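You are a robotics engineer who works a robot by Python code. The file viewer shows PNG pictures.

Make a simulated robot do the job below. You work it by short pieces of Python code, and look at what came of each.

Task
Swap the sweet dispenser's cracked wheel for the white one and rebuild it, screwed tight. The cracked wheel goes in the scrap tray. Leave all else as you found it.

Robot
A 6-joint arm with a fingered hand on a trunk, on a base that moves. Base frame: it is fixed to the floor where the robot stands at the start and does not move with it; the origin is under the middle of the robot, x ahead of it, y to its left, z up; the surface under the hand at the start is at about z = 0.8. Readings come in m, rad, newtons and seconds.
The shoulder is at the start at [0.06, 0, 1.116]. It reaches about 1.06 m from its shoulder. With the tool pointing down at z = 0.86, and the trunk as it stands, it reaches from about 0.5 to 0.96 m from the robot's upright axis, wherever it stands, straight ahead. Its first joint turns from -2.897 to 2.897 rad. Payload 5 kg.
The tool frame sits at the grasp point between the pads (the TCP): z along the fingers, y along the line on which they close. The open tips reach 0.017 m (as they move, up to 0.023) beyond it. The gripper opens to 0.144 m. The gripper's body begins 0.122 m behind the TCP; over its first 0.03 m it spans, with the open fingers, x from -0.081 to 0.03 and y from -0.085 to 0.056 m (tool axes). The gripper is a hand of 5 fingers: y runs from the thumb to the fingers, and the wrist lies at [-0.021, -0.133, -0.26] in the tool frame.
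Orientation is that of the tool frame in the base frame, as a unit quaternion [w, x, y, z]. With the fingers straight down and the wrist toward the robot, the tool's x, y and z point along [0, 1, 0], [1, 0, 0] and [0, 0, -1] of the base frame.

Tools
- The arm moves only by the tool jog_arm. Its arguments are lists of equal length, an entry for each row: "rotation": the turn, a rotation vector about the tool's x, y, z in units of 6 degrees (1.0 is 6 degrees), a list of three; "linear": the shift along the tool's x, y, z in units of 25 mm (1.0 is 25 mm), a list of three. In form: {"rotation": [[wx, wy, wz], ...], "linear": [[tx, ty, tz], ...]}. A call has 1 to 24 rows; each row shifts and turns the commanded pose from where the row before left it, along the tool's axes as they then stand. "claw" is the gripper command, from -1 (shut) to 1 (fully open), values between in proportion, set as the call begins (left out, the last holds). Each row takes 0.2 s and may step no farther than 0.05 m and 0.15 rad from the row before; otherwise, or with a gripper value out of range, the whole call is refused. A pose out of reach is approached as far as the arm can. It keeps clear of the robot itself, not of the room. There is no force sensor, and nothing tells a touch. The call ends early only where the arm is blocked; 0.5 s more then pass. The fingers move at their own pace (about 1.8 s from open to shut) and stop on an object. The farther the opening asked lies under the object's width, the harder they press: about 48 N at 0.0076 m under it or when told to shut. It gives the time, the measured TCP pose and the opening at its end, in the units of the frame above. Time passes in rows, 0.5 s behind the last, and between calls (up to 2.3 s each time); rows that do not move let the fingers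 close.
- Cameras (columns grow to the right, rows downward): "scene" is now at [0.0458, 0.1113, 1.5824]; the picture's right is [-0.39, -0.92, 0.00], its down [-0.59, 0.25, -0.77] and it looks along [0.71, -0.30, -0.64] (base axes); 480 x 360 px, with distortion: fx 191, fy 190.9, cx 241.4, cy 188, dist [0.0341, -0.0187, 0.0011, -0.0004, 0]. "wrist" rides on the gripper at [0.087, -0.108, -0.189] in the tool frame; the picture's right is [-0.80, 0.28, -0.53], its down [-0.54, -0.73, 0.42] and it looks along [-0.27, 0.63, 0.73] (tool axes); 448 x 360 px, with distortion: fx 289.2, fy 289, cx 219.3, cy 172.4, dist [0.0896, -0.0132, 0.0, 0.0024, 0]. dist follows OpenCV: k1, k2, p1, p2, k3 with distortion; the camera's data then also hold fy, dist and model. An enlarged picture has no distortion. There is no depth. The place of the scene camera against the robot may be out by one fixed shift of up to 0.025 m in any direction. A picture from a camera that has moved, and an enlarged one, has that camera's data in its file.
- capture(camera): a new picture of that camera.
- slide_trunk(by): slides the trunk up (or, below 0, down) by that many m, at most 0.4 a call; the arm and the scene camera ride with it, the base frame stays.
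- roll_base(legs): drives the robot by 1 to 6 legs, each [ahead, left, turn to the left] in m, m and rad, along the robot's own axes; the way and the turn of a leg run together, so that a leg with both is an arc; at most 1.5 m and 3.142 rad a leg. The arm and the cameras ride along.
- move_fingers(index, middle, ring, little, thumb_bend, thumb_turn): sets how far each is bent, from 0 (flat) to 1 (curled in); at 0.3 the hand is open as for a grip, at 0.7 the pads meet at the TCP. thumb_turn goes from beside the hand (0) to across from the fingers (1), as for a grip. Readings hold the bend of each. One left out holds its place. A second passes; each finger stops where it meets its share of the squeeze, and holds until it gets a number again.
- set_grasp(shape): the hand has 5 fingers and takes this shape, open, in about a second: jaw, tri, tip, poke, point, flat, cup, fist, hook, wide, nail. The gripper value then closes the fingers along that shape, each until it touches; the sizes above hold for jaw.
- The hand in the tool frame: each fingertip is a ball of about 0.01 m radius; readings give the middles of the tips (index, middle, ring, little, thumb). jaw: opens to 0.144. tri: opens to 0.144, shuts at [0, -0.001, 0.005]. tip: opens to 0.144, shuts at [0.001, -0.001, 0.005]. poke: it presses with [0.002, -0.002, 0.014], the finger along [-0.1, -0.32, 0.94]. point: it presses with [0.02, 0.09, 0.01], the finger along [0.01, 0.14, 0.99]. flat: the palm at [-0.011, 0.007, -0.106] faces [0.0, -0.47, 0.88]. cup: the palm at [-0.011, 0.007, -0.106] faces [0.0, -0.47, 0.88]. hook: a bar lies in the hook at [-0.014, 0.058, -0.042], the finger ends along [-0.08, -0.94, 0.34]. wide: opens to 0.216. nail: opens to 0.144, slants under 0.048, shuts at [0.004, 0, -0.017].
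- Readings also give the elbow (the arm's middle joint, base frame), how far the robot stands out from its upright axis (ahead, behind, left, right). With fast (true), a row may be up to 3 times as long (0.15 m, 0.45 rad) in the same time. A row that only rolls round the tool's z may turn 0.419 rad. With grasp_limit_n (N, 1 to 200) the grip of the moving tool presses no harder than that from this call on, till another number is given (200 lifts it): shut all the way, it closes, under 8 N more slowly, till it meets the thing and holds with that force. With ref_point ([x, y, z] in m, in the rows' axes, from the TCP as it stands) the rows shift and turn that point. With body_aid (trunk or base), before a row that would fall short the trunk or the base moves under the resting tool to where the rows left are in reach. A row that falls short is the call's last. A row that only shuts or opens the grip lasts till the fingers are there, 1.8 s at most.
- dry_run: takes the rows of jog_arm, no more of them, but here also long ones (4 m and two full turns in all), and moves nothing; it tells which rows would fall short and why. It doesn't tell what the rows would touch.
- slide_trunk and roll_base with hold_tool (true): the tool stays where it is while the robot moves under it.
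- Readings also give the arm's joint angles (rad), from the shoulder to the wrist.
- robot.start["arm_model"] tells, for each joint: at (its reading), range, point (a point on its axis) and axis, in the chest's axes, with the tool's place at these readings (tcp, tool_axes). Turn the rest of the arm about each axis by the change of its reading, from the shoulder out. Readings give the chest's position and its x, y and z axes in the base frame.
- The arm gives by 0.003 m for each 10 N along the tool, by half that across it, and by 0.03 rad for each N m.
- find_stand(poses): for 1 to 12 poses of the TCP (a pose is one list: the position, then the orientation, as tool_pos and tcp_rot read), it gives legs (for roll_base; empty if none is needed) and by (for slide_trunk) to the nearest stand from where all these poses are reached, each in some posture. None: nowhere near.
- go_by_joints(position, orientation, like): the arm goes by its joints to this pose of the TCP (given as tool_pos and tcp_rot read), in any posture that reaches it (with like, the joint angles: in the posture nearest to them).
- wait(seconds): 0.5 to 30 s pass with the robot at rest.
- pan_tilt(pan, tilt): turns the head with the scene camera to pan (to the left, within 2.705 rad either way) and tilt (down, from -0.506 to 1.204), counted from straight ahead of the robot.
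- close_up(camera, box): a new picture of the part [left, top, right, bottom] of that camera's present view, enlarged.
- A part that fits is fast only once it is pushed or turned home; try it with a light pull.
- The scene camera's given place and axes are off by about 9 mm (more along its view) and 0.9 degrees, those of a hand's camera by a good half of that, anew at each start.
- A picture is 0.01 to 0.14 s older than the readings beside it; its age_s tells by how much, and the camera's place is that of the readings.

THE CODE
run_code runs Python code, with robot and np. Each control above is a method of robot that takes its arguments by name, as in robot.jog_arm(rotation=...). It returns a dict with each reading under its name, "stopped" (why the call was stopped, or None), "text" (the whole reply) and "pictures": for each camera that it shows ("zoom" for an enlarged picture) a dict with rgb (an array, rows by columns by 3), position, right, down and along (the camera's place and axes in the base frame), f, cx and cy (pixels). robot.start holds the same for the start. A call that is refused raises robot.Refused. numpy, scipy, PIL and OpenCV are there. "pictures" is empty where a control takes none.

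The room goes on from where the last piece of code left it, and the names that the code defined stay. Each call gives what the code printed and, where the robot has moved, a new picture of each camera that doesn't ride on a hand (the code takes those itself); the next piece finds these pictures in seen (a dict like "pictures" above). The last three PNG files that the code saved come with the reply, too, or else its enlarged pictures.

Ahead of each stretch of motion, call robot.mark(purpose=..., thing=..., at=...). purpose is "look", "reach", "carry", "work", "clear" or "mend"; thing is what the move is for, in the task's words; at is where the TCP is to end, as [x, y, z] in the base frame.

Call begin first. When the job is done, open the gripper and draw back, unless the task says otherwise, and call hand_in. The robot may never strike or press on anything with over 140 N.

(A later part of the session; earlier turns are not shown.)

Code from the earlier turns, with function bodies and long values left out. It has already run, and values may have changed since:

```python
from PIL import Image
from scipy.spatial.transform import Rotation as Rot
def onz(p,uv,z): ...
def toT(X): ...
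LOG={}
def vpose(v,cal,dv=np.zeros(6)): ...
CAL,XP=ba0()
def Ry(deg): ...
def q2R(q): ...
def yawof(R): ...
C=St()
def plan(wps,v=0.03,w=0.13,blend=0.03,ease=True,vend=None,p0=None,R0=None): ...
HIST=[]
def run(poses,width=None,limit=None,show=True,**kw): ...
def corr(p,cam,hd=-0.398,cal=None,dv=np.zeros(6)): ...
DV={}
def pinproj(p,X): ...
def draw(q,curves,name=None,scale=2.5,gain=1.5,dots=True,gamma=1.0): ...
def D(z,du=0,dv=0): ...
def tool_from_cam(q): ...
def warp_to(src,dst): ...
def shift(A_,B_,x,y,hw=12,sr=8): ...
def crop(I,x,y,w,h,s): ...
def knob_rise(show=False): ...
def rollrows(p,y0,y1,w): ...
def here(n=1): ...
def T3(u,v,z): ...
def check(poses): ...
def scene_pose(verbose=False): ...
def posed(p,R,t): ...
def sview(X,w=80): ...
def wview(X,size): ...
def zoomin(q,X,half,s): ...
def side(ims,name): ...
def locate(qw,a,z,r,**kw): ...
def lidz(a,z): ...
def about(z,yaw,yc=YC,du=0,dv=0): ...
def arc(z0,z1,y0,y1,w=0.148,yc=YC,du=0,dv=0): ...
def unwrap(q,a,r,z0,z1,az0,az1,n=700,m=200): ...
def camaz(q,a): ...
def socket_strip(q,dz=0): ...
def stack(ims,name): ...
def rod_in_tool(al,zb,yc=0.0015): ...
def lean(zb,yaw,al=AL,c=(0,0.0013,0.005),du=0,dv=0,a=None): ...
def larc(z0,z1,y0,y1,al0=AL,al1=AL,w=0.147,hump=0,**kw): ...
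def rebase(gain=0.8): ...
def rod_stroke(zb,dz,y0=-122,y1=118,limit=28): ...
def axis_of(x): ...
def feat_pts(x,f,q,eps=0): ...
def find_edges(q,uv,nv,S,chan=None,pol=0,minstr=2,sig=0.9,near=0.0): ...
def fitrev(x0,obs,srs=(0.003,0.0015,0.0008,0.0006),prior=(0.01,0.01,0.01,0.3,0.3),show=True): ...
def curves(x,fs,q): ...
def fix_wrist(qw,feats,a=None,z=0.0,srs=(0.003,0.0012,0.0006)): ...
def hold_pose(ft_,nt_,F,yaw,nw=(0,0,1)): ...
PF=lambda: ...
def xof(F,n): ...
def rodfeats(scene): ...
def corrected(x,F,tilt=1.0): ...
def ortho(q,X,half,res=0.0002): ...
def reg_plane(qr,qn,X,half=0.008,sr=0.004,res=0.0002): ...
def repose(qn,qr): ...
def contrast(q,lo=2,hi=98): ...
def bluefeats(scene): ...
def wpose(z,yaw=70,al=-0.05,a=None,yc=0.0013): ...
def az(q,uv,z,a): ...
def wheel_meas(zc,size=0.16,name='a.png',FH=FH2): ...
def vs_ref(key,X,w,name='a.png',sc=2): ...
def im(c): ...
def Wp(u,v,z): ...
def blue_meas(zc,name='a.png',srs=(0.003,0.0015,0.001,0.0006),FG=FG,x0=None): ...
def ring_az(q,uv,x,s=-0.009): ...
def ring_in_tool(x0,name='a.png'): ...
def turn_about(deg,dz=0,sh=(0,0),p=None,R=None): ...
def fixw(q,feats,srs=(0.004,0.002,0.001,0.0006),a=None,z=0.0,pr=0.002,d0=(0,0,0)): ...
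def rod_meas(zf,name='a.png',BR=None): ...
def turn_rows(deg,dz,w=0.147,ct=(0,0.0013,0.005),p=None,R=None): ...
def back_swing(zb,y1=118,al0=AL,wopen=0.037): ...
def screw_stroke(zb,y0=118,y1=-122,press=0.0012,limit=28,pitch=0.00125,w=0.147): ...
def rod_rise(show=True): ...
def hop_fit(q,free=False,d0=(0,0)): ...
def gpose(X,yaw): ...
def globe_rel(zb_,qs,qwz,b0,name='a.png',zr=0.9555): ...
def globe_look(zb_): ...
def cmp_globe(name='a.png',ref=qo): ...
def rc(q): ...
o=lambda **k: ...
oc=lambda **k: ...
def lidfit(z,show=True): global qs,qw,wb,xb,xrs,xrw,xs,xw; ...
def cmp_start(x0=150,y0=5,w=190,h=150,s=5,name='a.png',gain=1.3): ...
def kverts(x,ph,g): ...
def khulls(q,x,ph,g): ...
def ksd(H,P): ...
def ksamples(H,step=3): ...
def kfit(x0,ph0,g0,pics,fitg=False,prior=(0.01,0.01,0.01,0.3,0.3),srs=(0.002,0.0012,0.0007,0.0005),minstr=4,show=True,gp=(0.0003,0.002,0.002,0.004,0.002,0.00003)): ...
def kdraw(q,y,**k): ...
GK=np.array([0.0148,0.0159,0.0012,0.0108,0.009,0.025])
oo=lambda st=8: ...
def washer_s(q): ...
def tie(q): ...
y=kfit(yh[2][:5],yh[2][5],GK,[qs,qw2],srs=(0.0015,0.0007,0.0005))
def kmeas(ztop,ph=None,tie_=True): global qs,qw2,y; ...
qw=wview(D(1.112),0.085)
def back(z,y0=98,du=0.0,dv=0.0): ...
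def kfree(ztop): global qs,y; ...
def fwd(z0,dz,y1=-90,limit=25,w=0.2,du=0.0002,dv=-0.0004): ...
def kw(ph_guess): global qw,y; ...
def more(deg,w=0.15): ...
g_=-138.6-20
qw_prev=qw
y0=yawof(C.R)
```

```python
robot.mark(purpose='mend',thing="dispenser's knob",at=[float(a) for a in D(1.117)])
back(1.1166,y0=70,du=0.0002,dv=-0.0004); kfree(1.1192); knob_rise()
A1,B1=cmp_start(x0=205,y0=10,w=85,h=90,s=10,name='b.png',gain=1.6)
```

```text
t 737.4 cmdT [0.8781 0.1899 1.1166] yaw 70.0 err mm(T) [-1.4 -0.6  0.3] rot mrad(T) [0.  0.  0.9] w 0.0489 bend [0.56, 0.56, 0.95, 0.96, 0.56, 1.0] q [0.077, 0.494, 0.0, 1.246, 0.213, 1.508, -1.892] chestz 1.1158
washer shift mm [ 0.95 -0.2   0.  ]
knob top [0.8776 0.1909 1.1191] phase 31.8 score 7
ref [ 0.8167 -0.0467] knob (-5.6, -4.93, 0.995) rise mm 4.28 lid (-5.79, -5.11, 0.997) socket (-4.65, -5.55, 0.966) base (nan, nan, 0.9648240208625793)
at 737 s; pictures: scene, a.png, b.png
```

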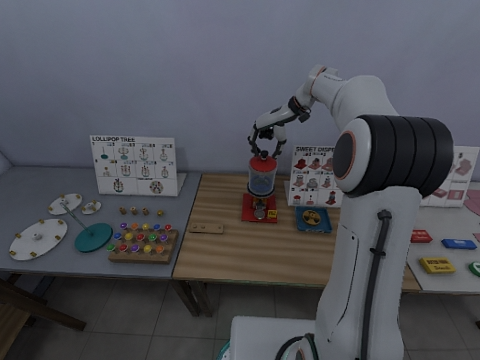

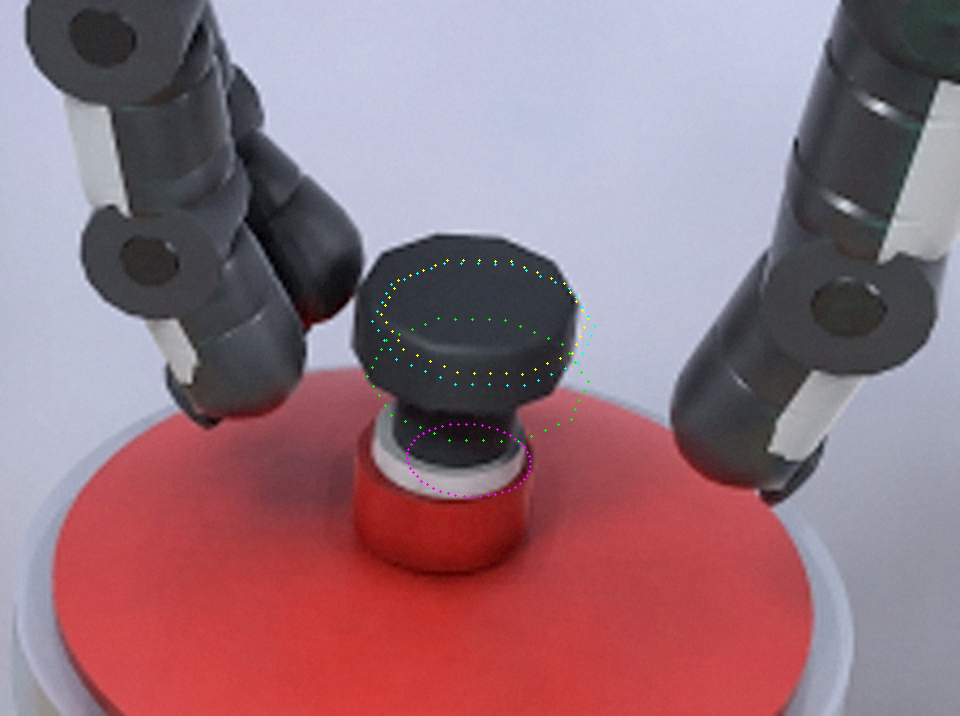

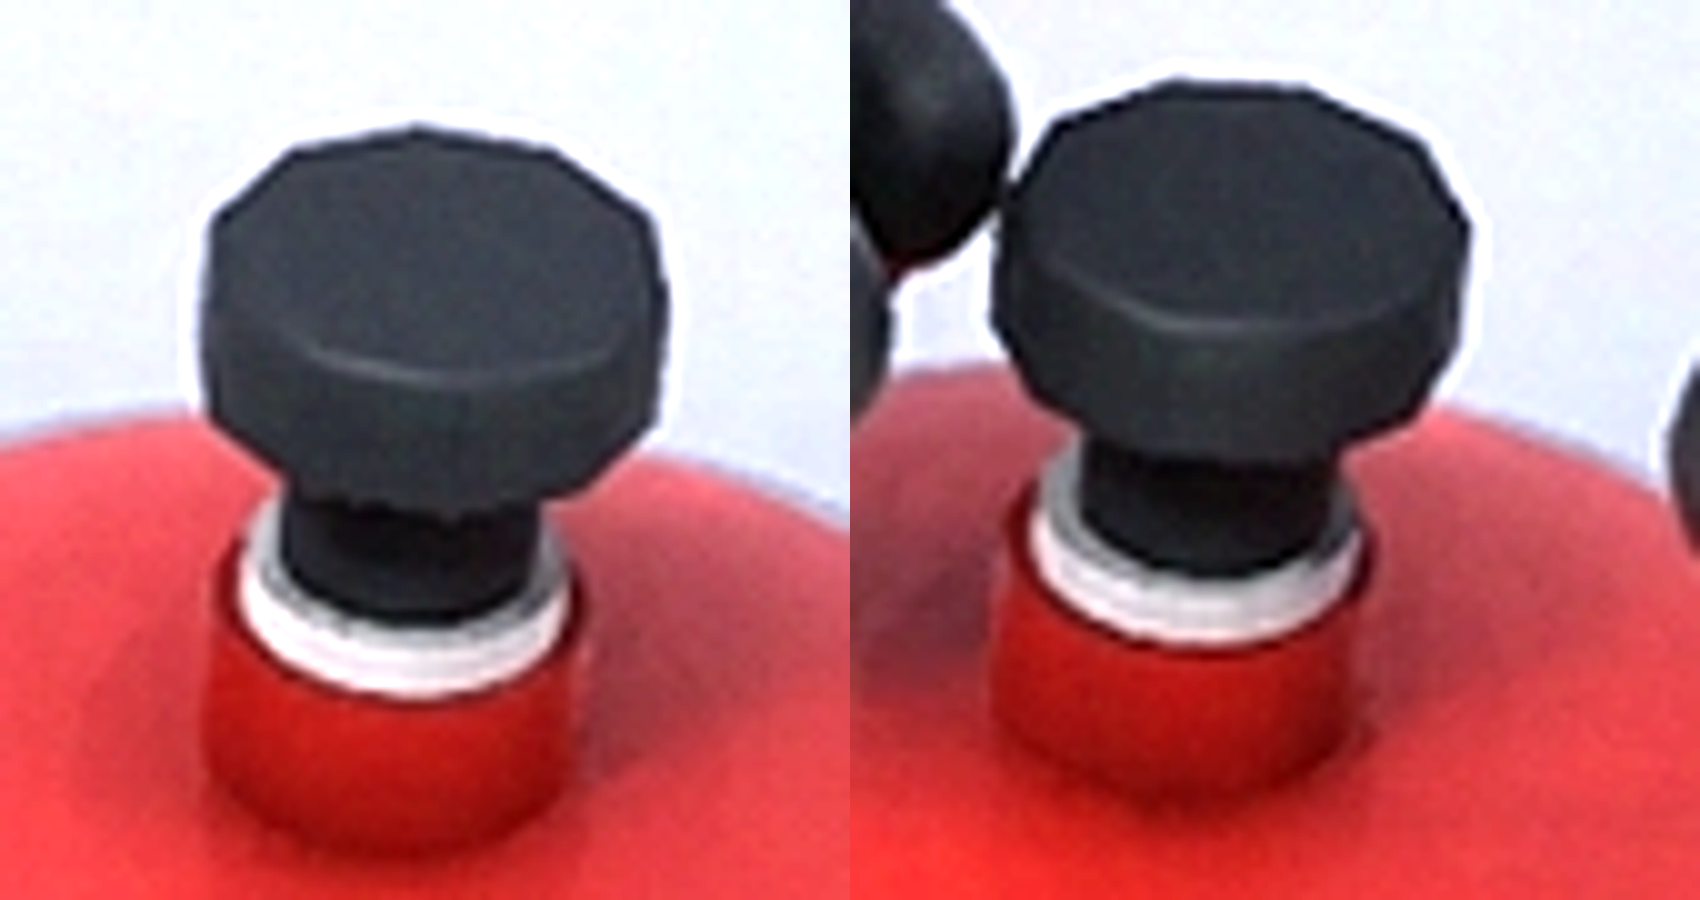

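```python
print([ (z_['rgb'].shape, z_['f']) for z_ in LOG['s1']['z']])
scene_pose(True)
qn=sview(D(0.87),64)
refs=[posed(z_,*vpose('s1',CAL,DV['s1'])) for z_ in LOG['s1']['z']]
for i,r_ in enumerate(refs): print(i,np.round(pinproj(r_,np.array([D(0.81),D(0.87)]))))
Image.fromarray(np.clip(qn['rgb']*1.6,0,255).astype(np.uint8)).resize((1440,1074),Image.BICUBIC).save('a.png')
```

```text
[((358, 480, 3), 1143.0), ((358, 480, 3), 1146.4), ((358, 480, 3), 1148.2), ((358, 480, 3), 1144.7), ((358, 480, 3), 1144.7), ((358, 480, 3), 1148.2), ((358, 480, 3), 1146.4), ((358, 480, 3), 1146.4)]
scene drift mrad [0.06 0.27 0.12] n 23 rms px 0.36 [0.3118 0.152  1.5709]
0 [[215. 337.]
 [221. 289.]]
1 [[209.  50.]
 [215.   3.]]
2 [[478. -10.]
 [484. -58.]]
3 [[-147.  379.]
 [-141.  331.]]
4 [[-146.  110.]
 [-141.   63.]]
5 [[-473.  349.]
 [-468.  301.]]
6 [[952. 409.]
 [957. 361.]]
7 [[893.  -8.]
 [898. -56.]]
at 737 s; pictures: a.png
```

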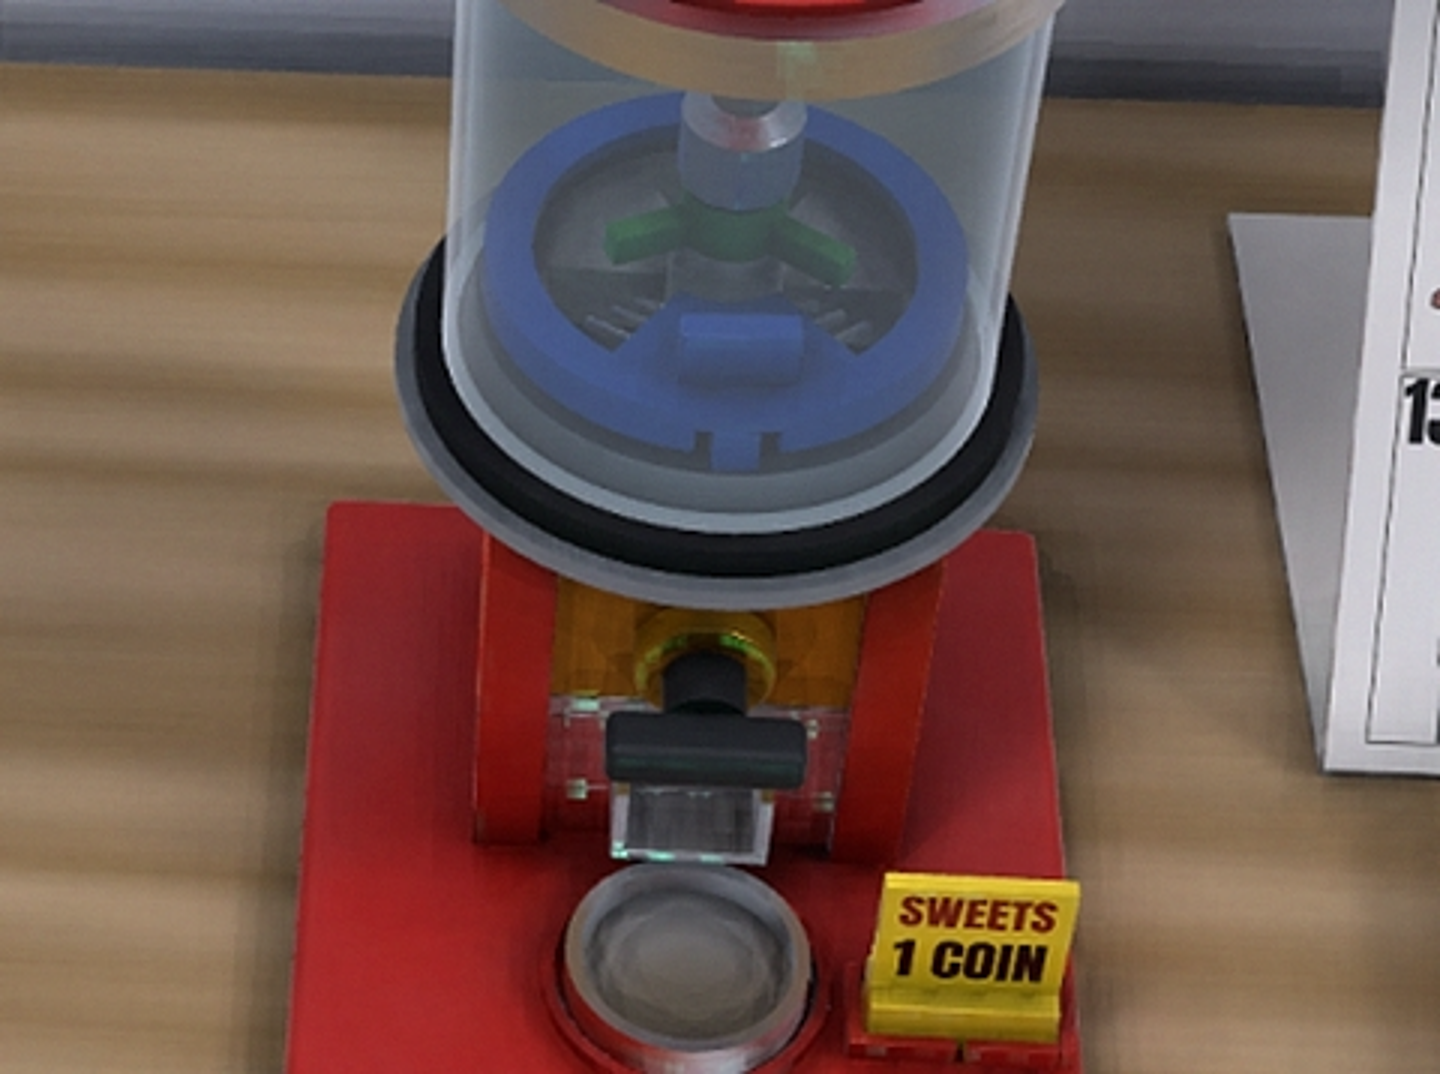

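```python
def same_view(i):
    r_=refs[i]; c=r_['position']+0.8*(np.array(r_['along'])+ (240-r_['cx'])/r_['f']*np.array(r_['right'])+(179-r_['cy'])/r_['f']*np.array(r_['down']))
    qn=sview(c,92); return warp_to(qn,r_)
N0,N1=same_view(0),same_view(1)
Image.fromarray(np.clip(np.hstack([crop(refs[0]['rgb'],90,0,270,358,3),crop(N0,90,0,270,358,3)])*1.5,0,255).astype(np.uint8)).save('a.png')
Image.fromarray(np.clip(np.hstack([crop(refs[1]['rgb'],80,0,290,190,3),crop(N1,80,0,290,190,3)])*1.5,0,255).astype(np.uint8)).save('b.png')
```

```text
at 737 s; pictures: a.png, b.png
```

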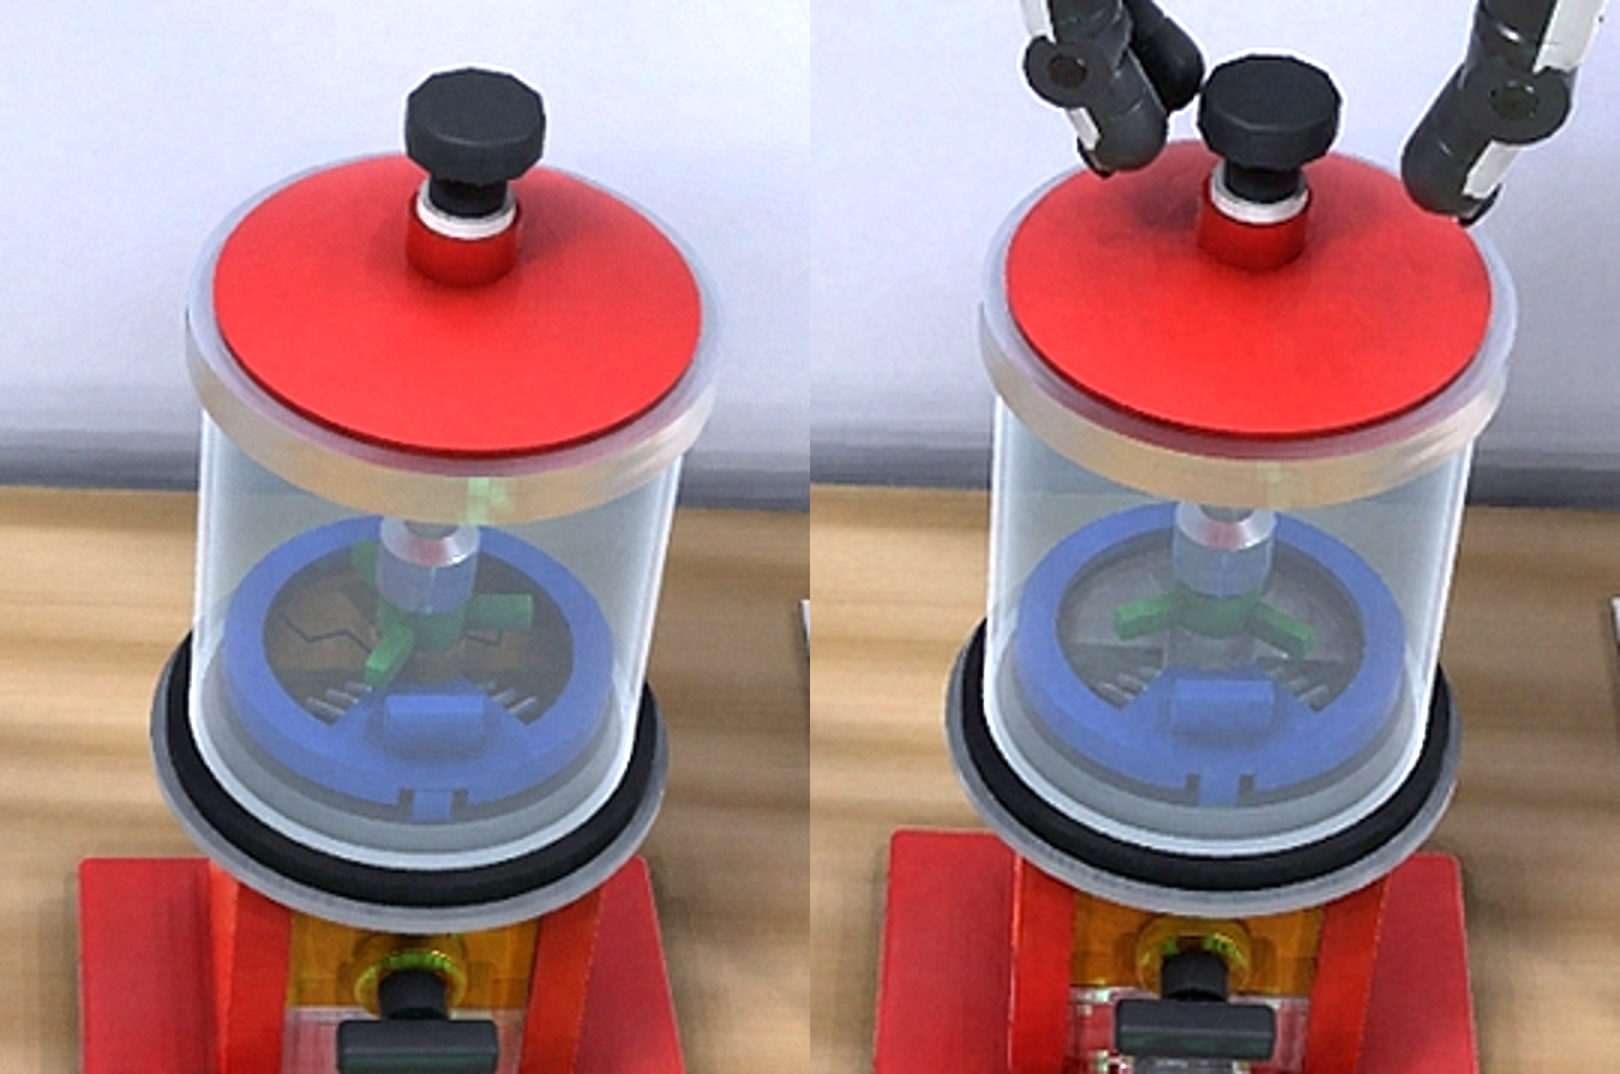

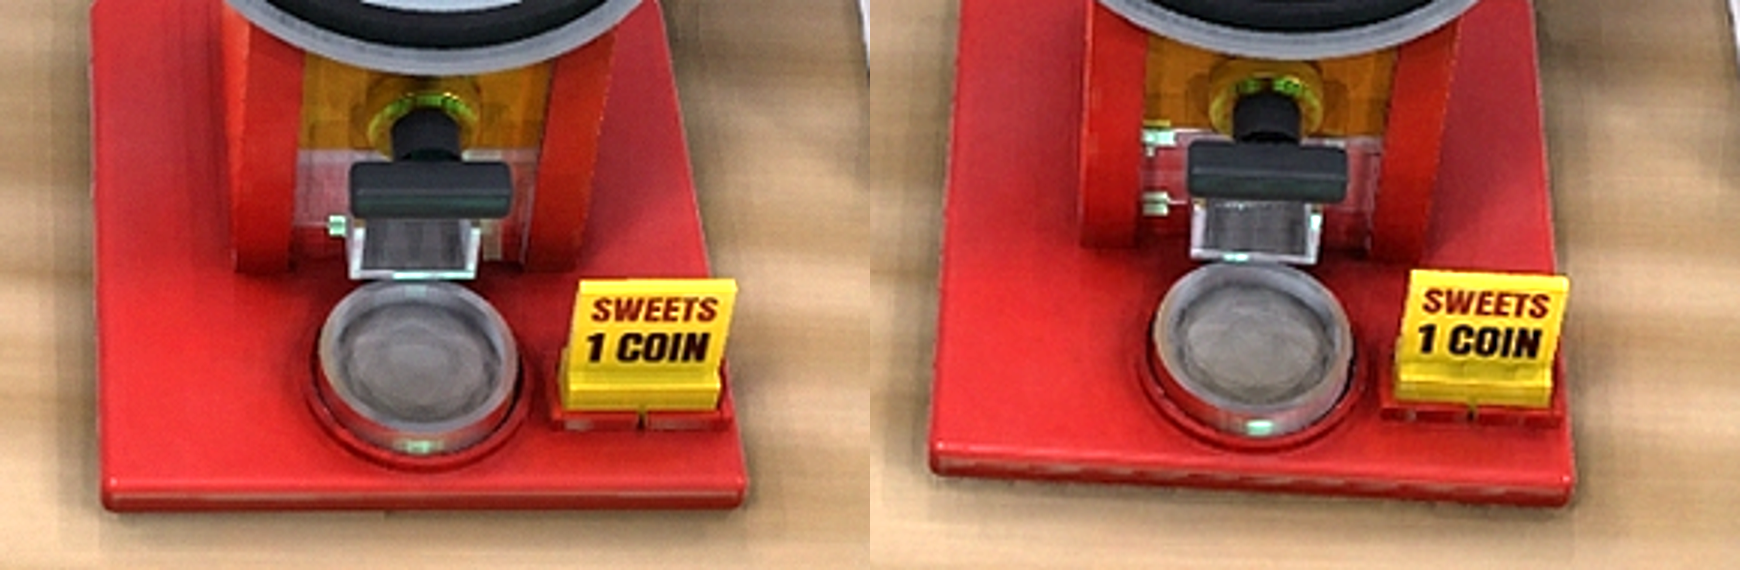

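```python
def kscore(q,yy,ms=2.5):
    U,N=ksamples(khulls(q,yy[:5],yy[5],yy[6:]));e=find_edges(q,U,N,2,chan=(1,0,0),pol=1,minstr=ms);e=e[np.isfinite(e[:,0])]
    return np.sum(np.exp(-(ksd(khulls(q,yy[:5],yy[5],yy[6:]),e)/0.4)**2))
def kbest(pics,c,offs=((0,0),),prior=(0.005,0.005,0.0003,0.002,0.002)):
    best=None
    for du,dv in offs:
        for ph in (0,12,24):
            yy=kfit(xof(T3(c[0]+du,c[1]+dv,1.1193),[0,0,1]),np.radians(ph),GK,pics,prior=prior,srs=(0.003,0.0015,0.0007,0.0004),show=False,minstr=2.5)
            sc=sum(kscore(q,yy) for q in pics)
            if best is None or sc>best[0]: best=(sc,yy)
    print('top',toT(best[1][:3]),'phase %.1f'%(np.degrees(best[1][5])%36),'score %.0f'%best[0]);return best[1]
qw_slip=qw
ya=kbest([qw_prev],(0.8781,0.1903))
yb=kbest([qw_slip],(0.8825,0.1935),offs=((0,0),(0.002,0),(0,0.002),(-0.002,0),(0,-0.002)))
qs=sview(D(1.112,0.005,0.003),18); qw=wview(D(1.114,0.005,0.003),0.07)
yc=kbest([qs],(0.8825,0.193)); yd=kbest([qw],(0.8825,0.193))
side([kdraw(qw_slip,yb),kdraw(qw,yd)],'a.png')
# base corners, start and now
for nm,(a_,b_) in dict(start=((102,480),(745,480)),now=((931-870,445),(1574-870,478))).items():
    Pn=[onz(refs[1],(80+x_/3,y_/3),0.811) for x_,y_ in (a_,b_)];d=toT(Pn[1]-Pn[0]);print(nm,toT(Pn[0]),toT(Pn[1]),np.degrees(np.arctan2(d[1],d[0])))
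```

```text
top [0.8781 0.1907 1.1187] phase 4.9 score 71
top [0.8843 0.1914 1.1193] phase 30.8 score 84
top [0.884  0.1931 1.1193] phase 28.3 score 79
top [0.8847 0.1934 1.1194] phase 28.0 score 104
start [0.7596 0.2679 0.811 ] [0.7679 0.0993 0.811 ] -87.16981458628673
now [0.7702 0.2791 0.811 ] [0.768 0.11  0.811] -90.74578279532527
at 737 s; pictures: a.png
```

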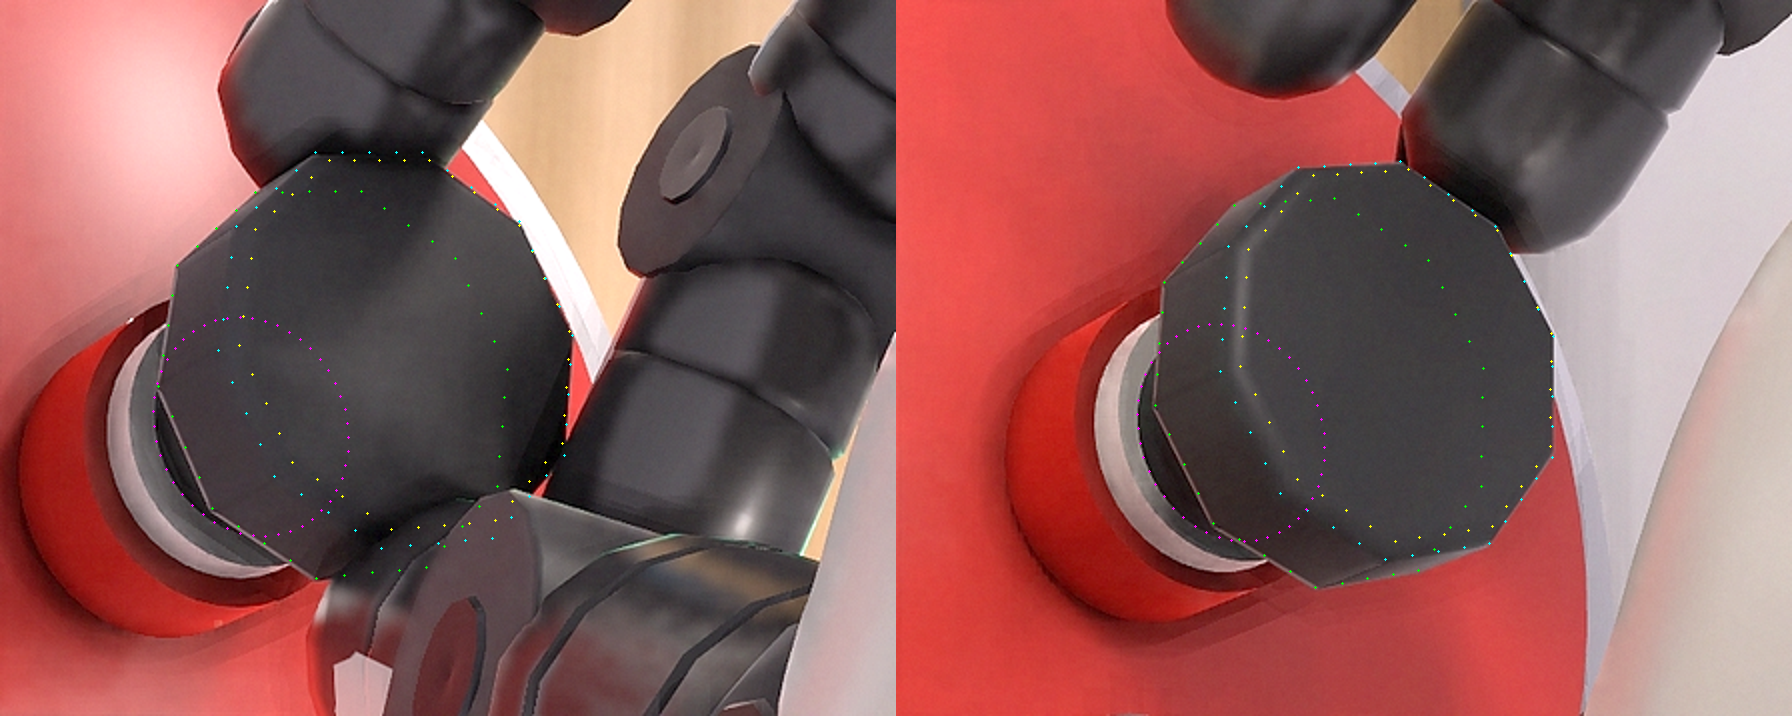

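```python
full=robot.capture(camera='wrist')['pictures']['wrist']; pt,Rr=tool_from_cam(corr(full,'wrist'))
kt=Rr.T@(yd[:3]-pt); print('knob in tool',kt)
pc=C.p+C.R@np.array([kt[0]+0.0002,kt[1]+0.0005,0]); pc[2]=1.1170; print(toT(pc))
robot.mark(purpose='work',thing="dispenser's knob",at=[float(a) for a in pc])
run([(0.5*(pc+C.p),C.R),(pc,C.R),(pc,C.R)])
run(here(2)+rollrows(pc,70,54,0.08),width=0.0,limit=36)
def kw2():
    global qw,y
    full=robot.capture(camera='wrist')['pictures']['wrist']; pt,Rr=tool_from_cam(corr(full,'wrist'))
    qw=wview(D(1.114,0.006,0.003),0.07); y=kbest([qw],(0.8842,0.1932))
    print('windup cam %.1f'%(Rot.from_matrix(Rr@C.R.T).as_rotvec()[2]*1e3),'knob in tool',Rr.T@(y[:3]-pt),C.last['fingertips'])
    scene_pose(); N1b=same_view(1)
    print('base corner shifts px',shift(N1,N1b,100,148),shift(N1,N1b,314,160))
    kdraw(qw,y).save('a.png')
kw2()
```

```text
knob in tool [-0.0044  0.0064 -0.002 ]
[0.8845 0.1949 1.117 ]
t 738.0 cmdT [0.8845 0.1949 1.117 ] yaw 70.0 err mm(T) [-0.9 -2.1 -0.1] rot mrad(T) [-0.1  4.  -1.7] w 0.0489 bend [0.56, 0.56, 0.95, 0.96, 0.56, 1.0] q [0.068, 0.518, 0.0, 1.21, 0.206, 1.518, -1.876] chestz 1.1158
t 740.9 cmdT [0.8845 0.1949 1.117 ] yaw 54.0 err mm(T) [-1.   0.2 -0.6] rot mrad(T) [2.7 5.7 5.4] w 0.0172 bend [0.66, 0.65, 1.0, 1.0, 0.63, 1.0] q [0.051, 0.405, 0.0, 1.377, 0.271, 1.251, -1.566] chestz 1.1155
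top [0.8845 0.1923 1.1183] phase 27.7 score 83
windup cam 4.7 knob in tool [-0.0019 -0.0005 -0.0021] [[0.0134, 0.0161, 0.0058], [-0.0145, 0.019, 0.0049], [-0.0367, -0.0063, -0.0931], [-0.052, -0.0082, -0.0997], [-0.0056, -0.0231, 0.0033]]
base corner shifts px (0.3, -0.38, 0.987) (-0.07, -0.29, 0.994)
at 741 s; pictures: scene, a.png
```

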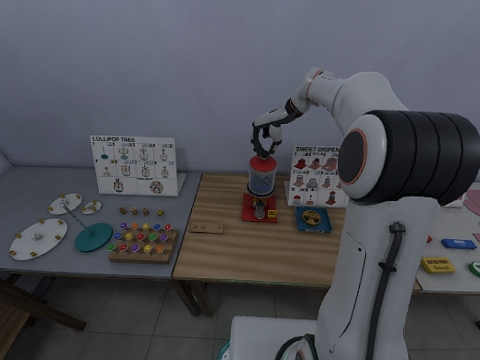

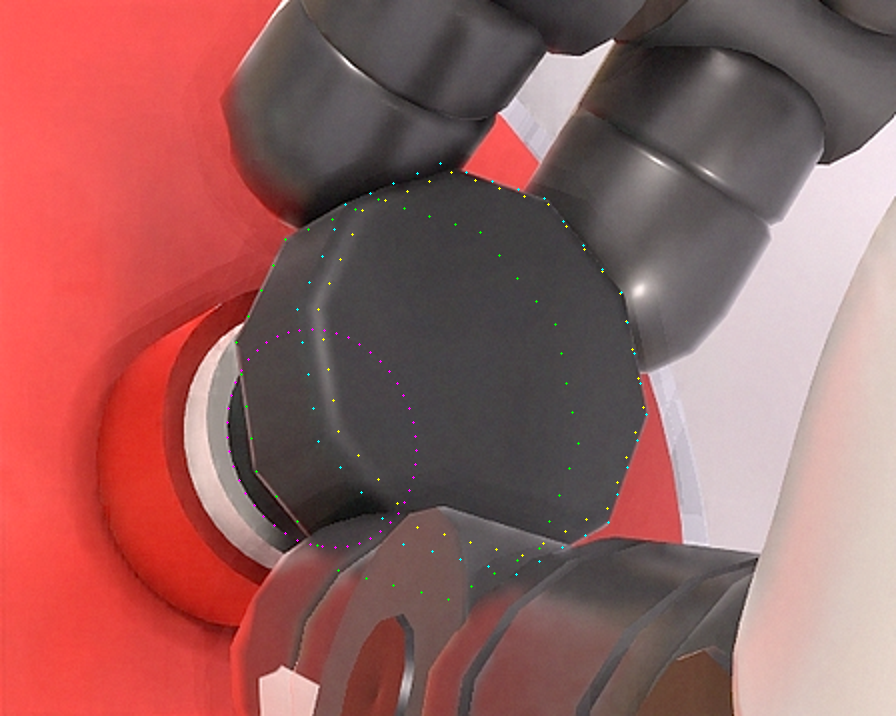

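```python
run(rollrows(pc,54,46,0.07)); kw2()
```

```text
t 742.2 cmdT [0.8845 0.1949 1.117 ] yaw 46.0 err mm(T) [-0.1  0.9  0.3] rot mrad(T) [0.  0.  8.5] w 0.0168 bend [0.66, 0.66, 1.0, 1.0, 0.63, 1.0] q [0.035, 0.354, 0.0, 1.449, 0.276, 1.126, -1.395] chestz 1.1155
top [0.8845 0.1923 1.1187] phase 18.7 score 81
windup cam 7.6 knob in tool [-0.0011 -0.0004 -0.0018] [[0.0144, 0.0154, 0.0064], [-0.0145, 0.019, 0.0049], [-0.0347, -0.0063, -0.0928], [-0.052, -0.0082, -0.0997], [-0.0032, -0.0229, 0.0039]]
base corner shifts px (0.35, -0.3, 0.976) (-0.08, -0.3, 0.986)
at 742 s; pictures: scene, a.png
```

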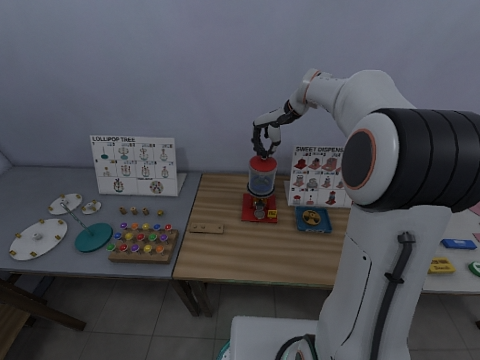

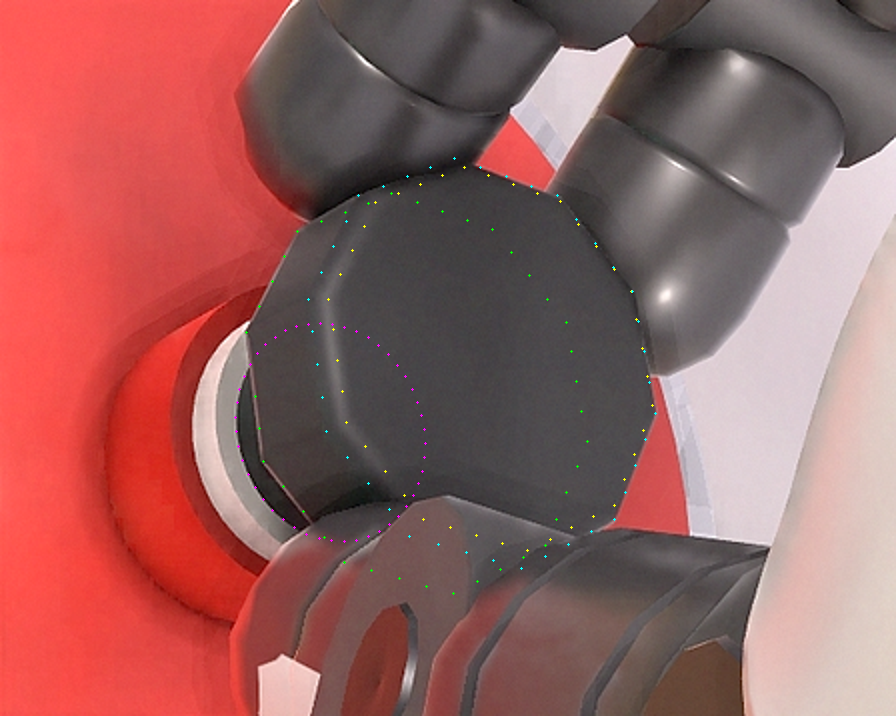

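```python
run(rollrows(pc,46,24,0.1)); kw2()
```

```text
t 743.8 cmdT [0.8845 0.1949 1.117 ] yaw 24.0 err mm(T) [-0.3  0.4 -1. ] rot mrad(T) [ 5.2  2.3 18.9] w 0.0166 bend [0.66, 0.66, 1.0, 1.0, 0.63, 1.0] q [-0.028, 0.255, 0.0, 1.581, 0.145, 0.857, -0.829] chestz 1.1155
top [0.8834 0.1928 1.1197] phase 1.6 score 82
windup cam 16.7 knob in tool [-0.0017 -0.0004 -0.0017] [[0.0134, 0.0159, 0.0063], [-0.0145, 0.019, 0.0049], [-0.0347, -0.0063, -0.0928], [-0.052, -0.0082, -0.0997], [-0.0037, -0.023, 0.0032]]
base corner shifts px (0.59, -0.3, 0.982) (0.21, -0.2, 0.993)
at 744 s; pictures: scene, a.png
```

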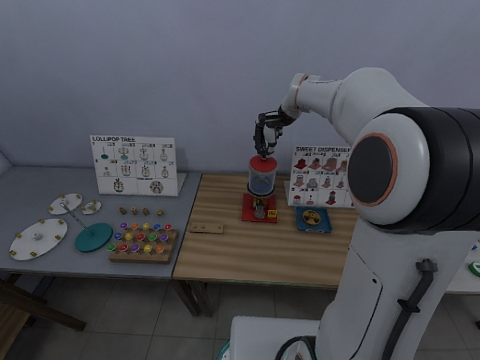

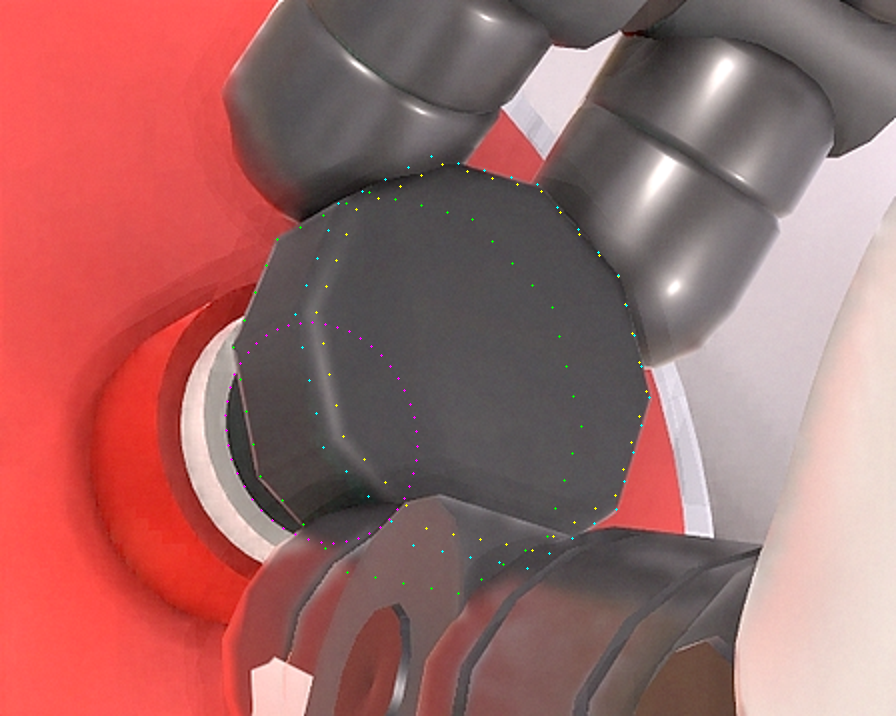

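```python
END=T3(0.74,0.17,1.22)
robot.mark(purpose='clear',thing="dispenser's knob",at=[float(a) for a in END])
run(here(),width=0.06)
kw2()
P=plan([(np.r_[pc[:2],1.175],Ry(24)),(END,Ry(20))],v=0.03,blend=0.03); check(P)
```

```text
t 745.7 cmdT [0.8845 0.1949 1.117 ] yaw 24.0 err mm(T) [1.  0.1 1.1] rot mrad(T) [0.3 6.3 1.9] w 0.0613 bend [0.53, 0.53, 0.95, 0.96, 0.52, 1.0] q [-0.031, 0.255, 0.0, 1.581, 0.124, 0.852, -0.799] chestz 1.1155
top [0.8836 0.1938 1.1193] phase 1.5 score 160
windup cam 2.3 knob in tool [ 0.0004 -0.001  -0.0021] [[0.0125, 0.0397, 0.0049], [-0.0135, 0.0404, 0.0047], [-0.0354, -0.0098, -0.0788], [-0.0518, -0.0117, -0.0875], [0.0005, -0.0423, 0.0036]]
base corner shifts px (0.21, -0.15, 0.994) (0.05, -0.06, 0.997)
rows 9 ik err 0.0000 lo [-0.04 -0.2   0.    1.52 -0.02  0.87 -0.79] hi [-0.01  0.24  0.    1.84  0.1   1.05 -0.72]
at 746 s; pictures: scene, a.png
```

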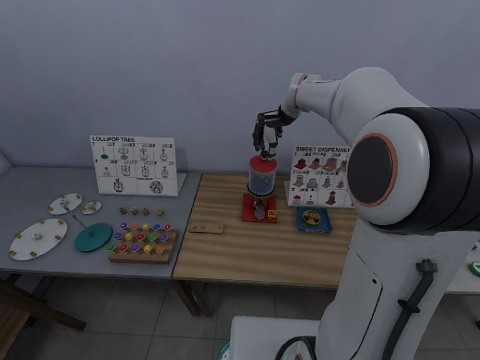

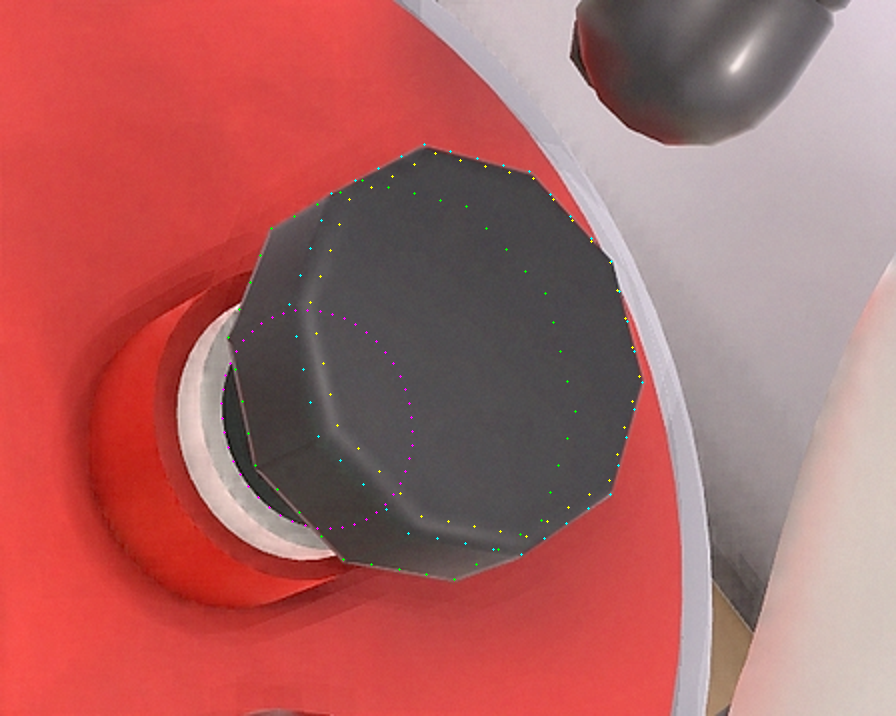

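```python
run(P,width=0.144)
scene_pose(True)
N=[same_view(i) for i in range(8)]
def pair(i): return np.hstack([refs[i]['rgb'],N[i]])
Image.fromarray(np.clip(np.vstack([np.hstack([pair(0),pair(1)]),np.hstack([pair(2),pair(3)])])*1.5,0,255).astype(np.uint8)).save('a.png')
Image.fromarray(np.clip(np.vstack([np.hstack([pair(4),pair(5)]),np.hstack([pair(6),pair(7)])])*1.5,0,255).astype(np.uint8)).save('b.png')
```

```text
t 748.1 cmdT [0.74 0.17 1.22] yaw 20.0 err mm(T) [ 0.1 -1.7  1.5] rot mrad(T) [0.8 1.8 2.4] w 0.1389 bend [0.3, 0.3, 0.95, 0.96, 0.32, 0.97] q [0.0, -0.194, 0.0, 1.833, -0.017, 1.056, -0.733] chestz 1.1155
scene drift mrad [-0.11 -0.26 -0.19] n 22 rms px 0.10 [0.3105 0.1527 1.5709]
at 748 s; pictures: scene, a.png, b.png
```

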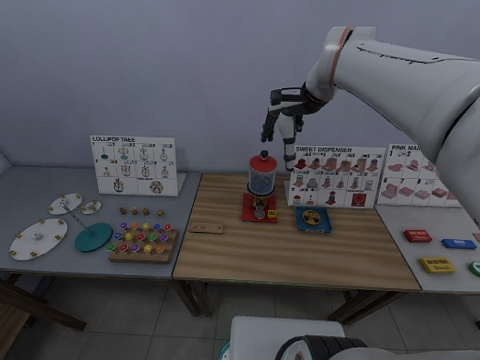

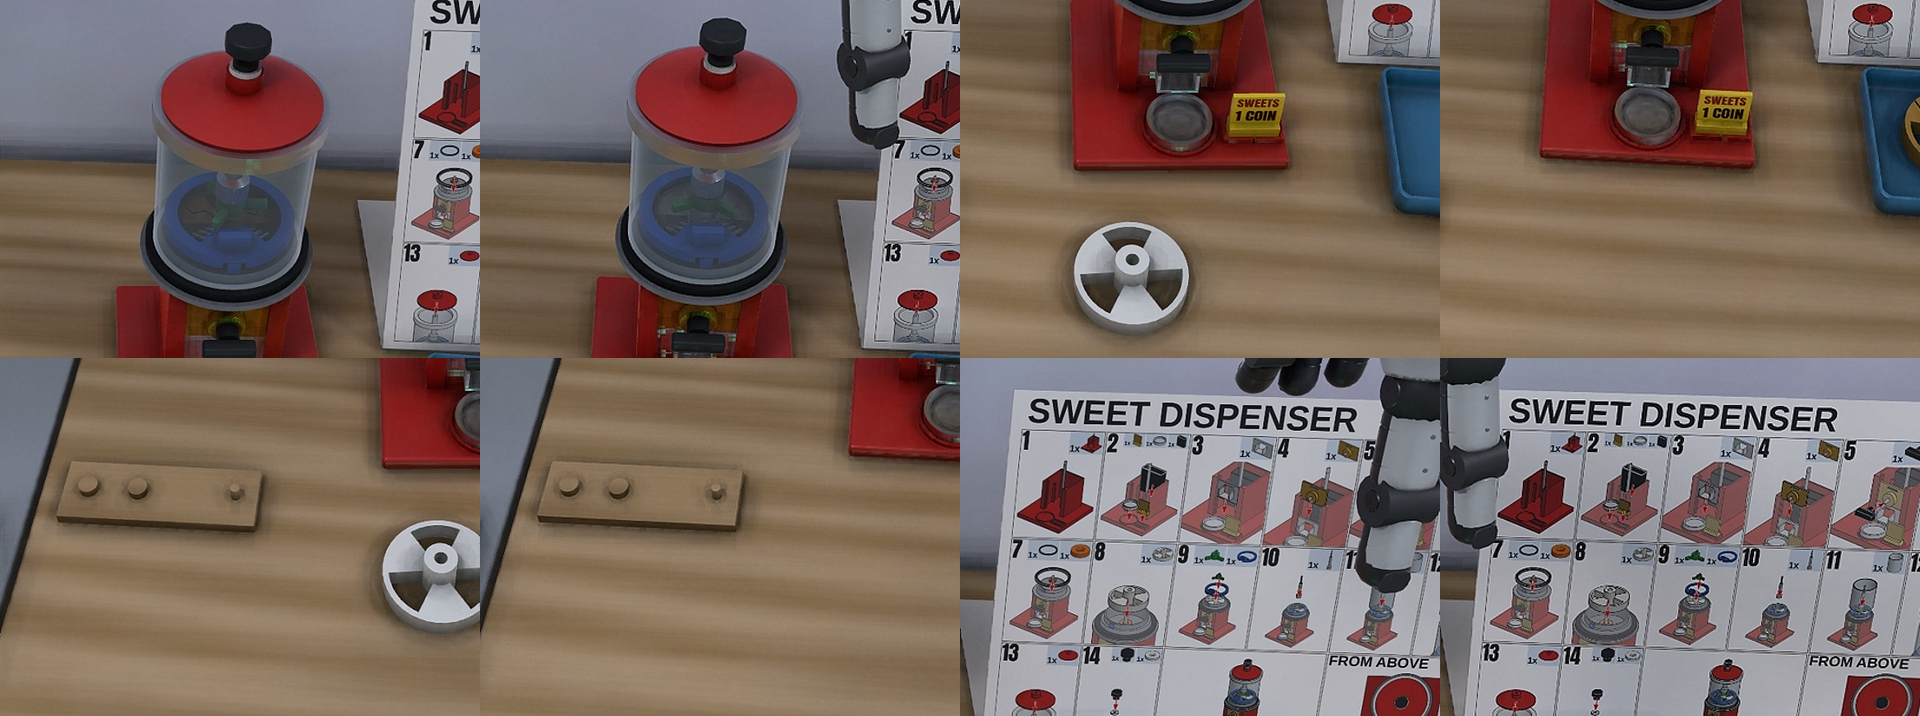

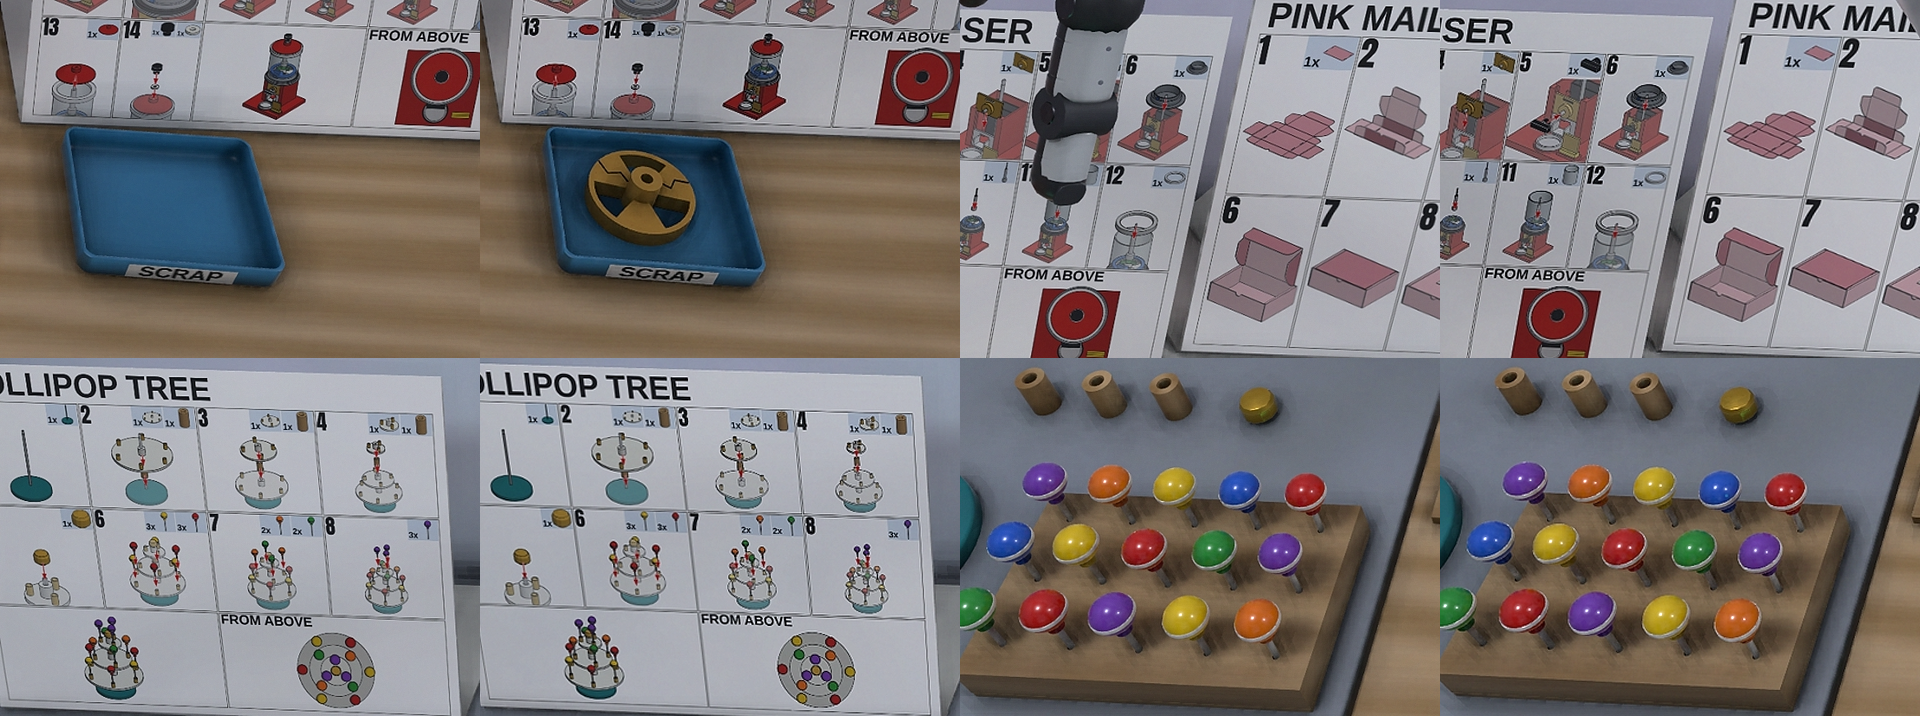

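```python
Xn=lambda z:D(z,0.006,0.003)
a=sview(Xn(1.06),40);b=sview(Xn(0.945),40);c=wview(Xn(1.0),0.33)
rb=LOG['b_globe']['qs'] if isinstance(LOG['b_globe'],dict) and 'qs' in LOG['b_globe'] else LOG['b_globe']
side([draw(a,[],scale=2,gain=1.5),draw(b,[],scale=2,gain=1.6)],'a.png'); draw(c,[],scale=2.5,gain=1.5).save('b.png')
# height of each level now against the start, after taking out the slide on the table
A_=refs[0]
for nm,(x_,y_),z_ in (('knob foot/washer',(245,72),1.094),('lid left',(165,100),1.066),('socket',(232,188),0.975),('blue tab',(234,240),0.955),('flange left',(143,240),0.93)):
    dx,dy,m=shift(A_['rgb'],N[0],x_,y_,sr=12)
    print(nm,m,np.round(toT(onz(A_,(x_+dx,y_+dy),z_)-onz(A_,(x_,y_),z_))*1e3,1))
```

```text
knob foot/washer 0.967 [6.2 3.2 0. ]
lid left 0.995 [6.9 4.1 0. ]
socket 0.979 [6.7 3.6 0. ]
blue tab 0.963 [5.3 4.4 0. ]
flange left 0.994 [4.3 4.1 0. ]
at 748 s; pictures: a.png, b.png
```

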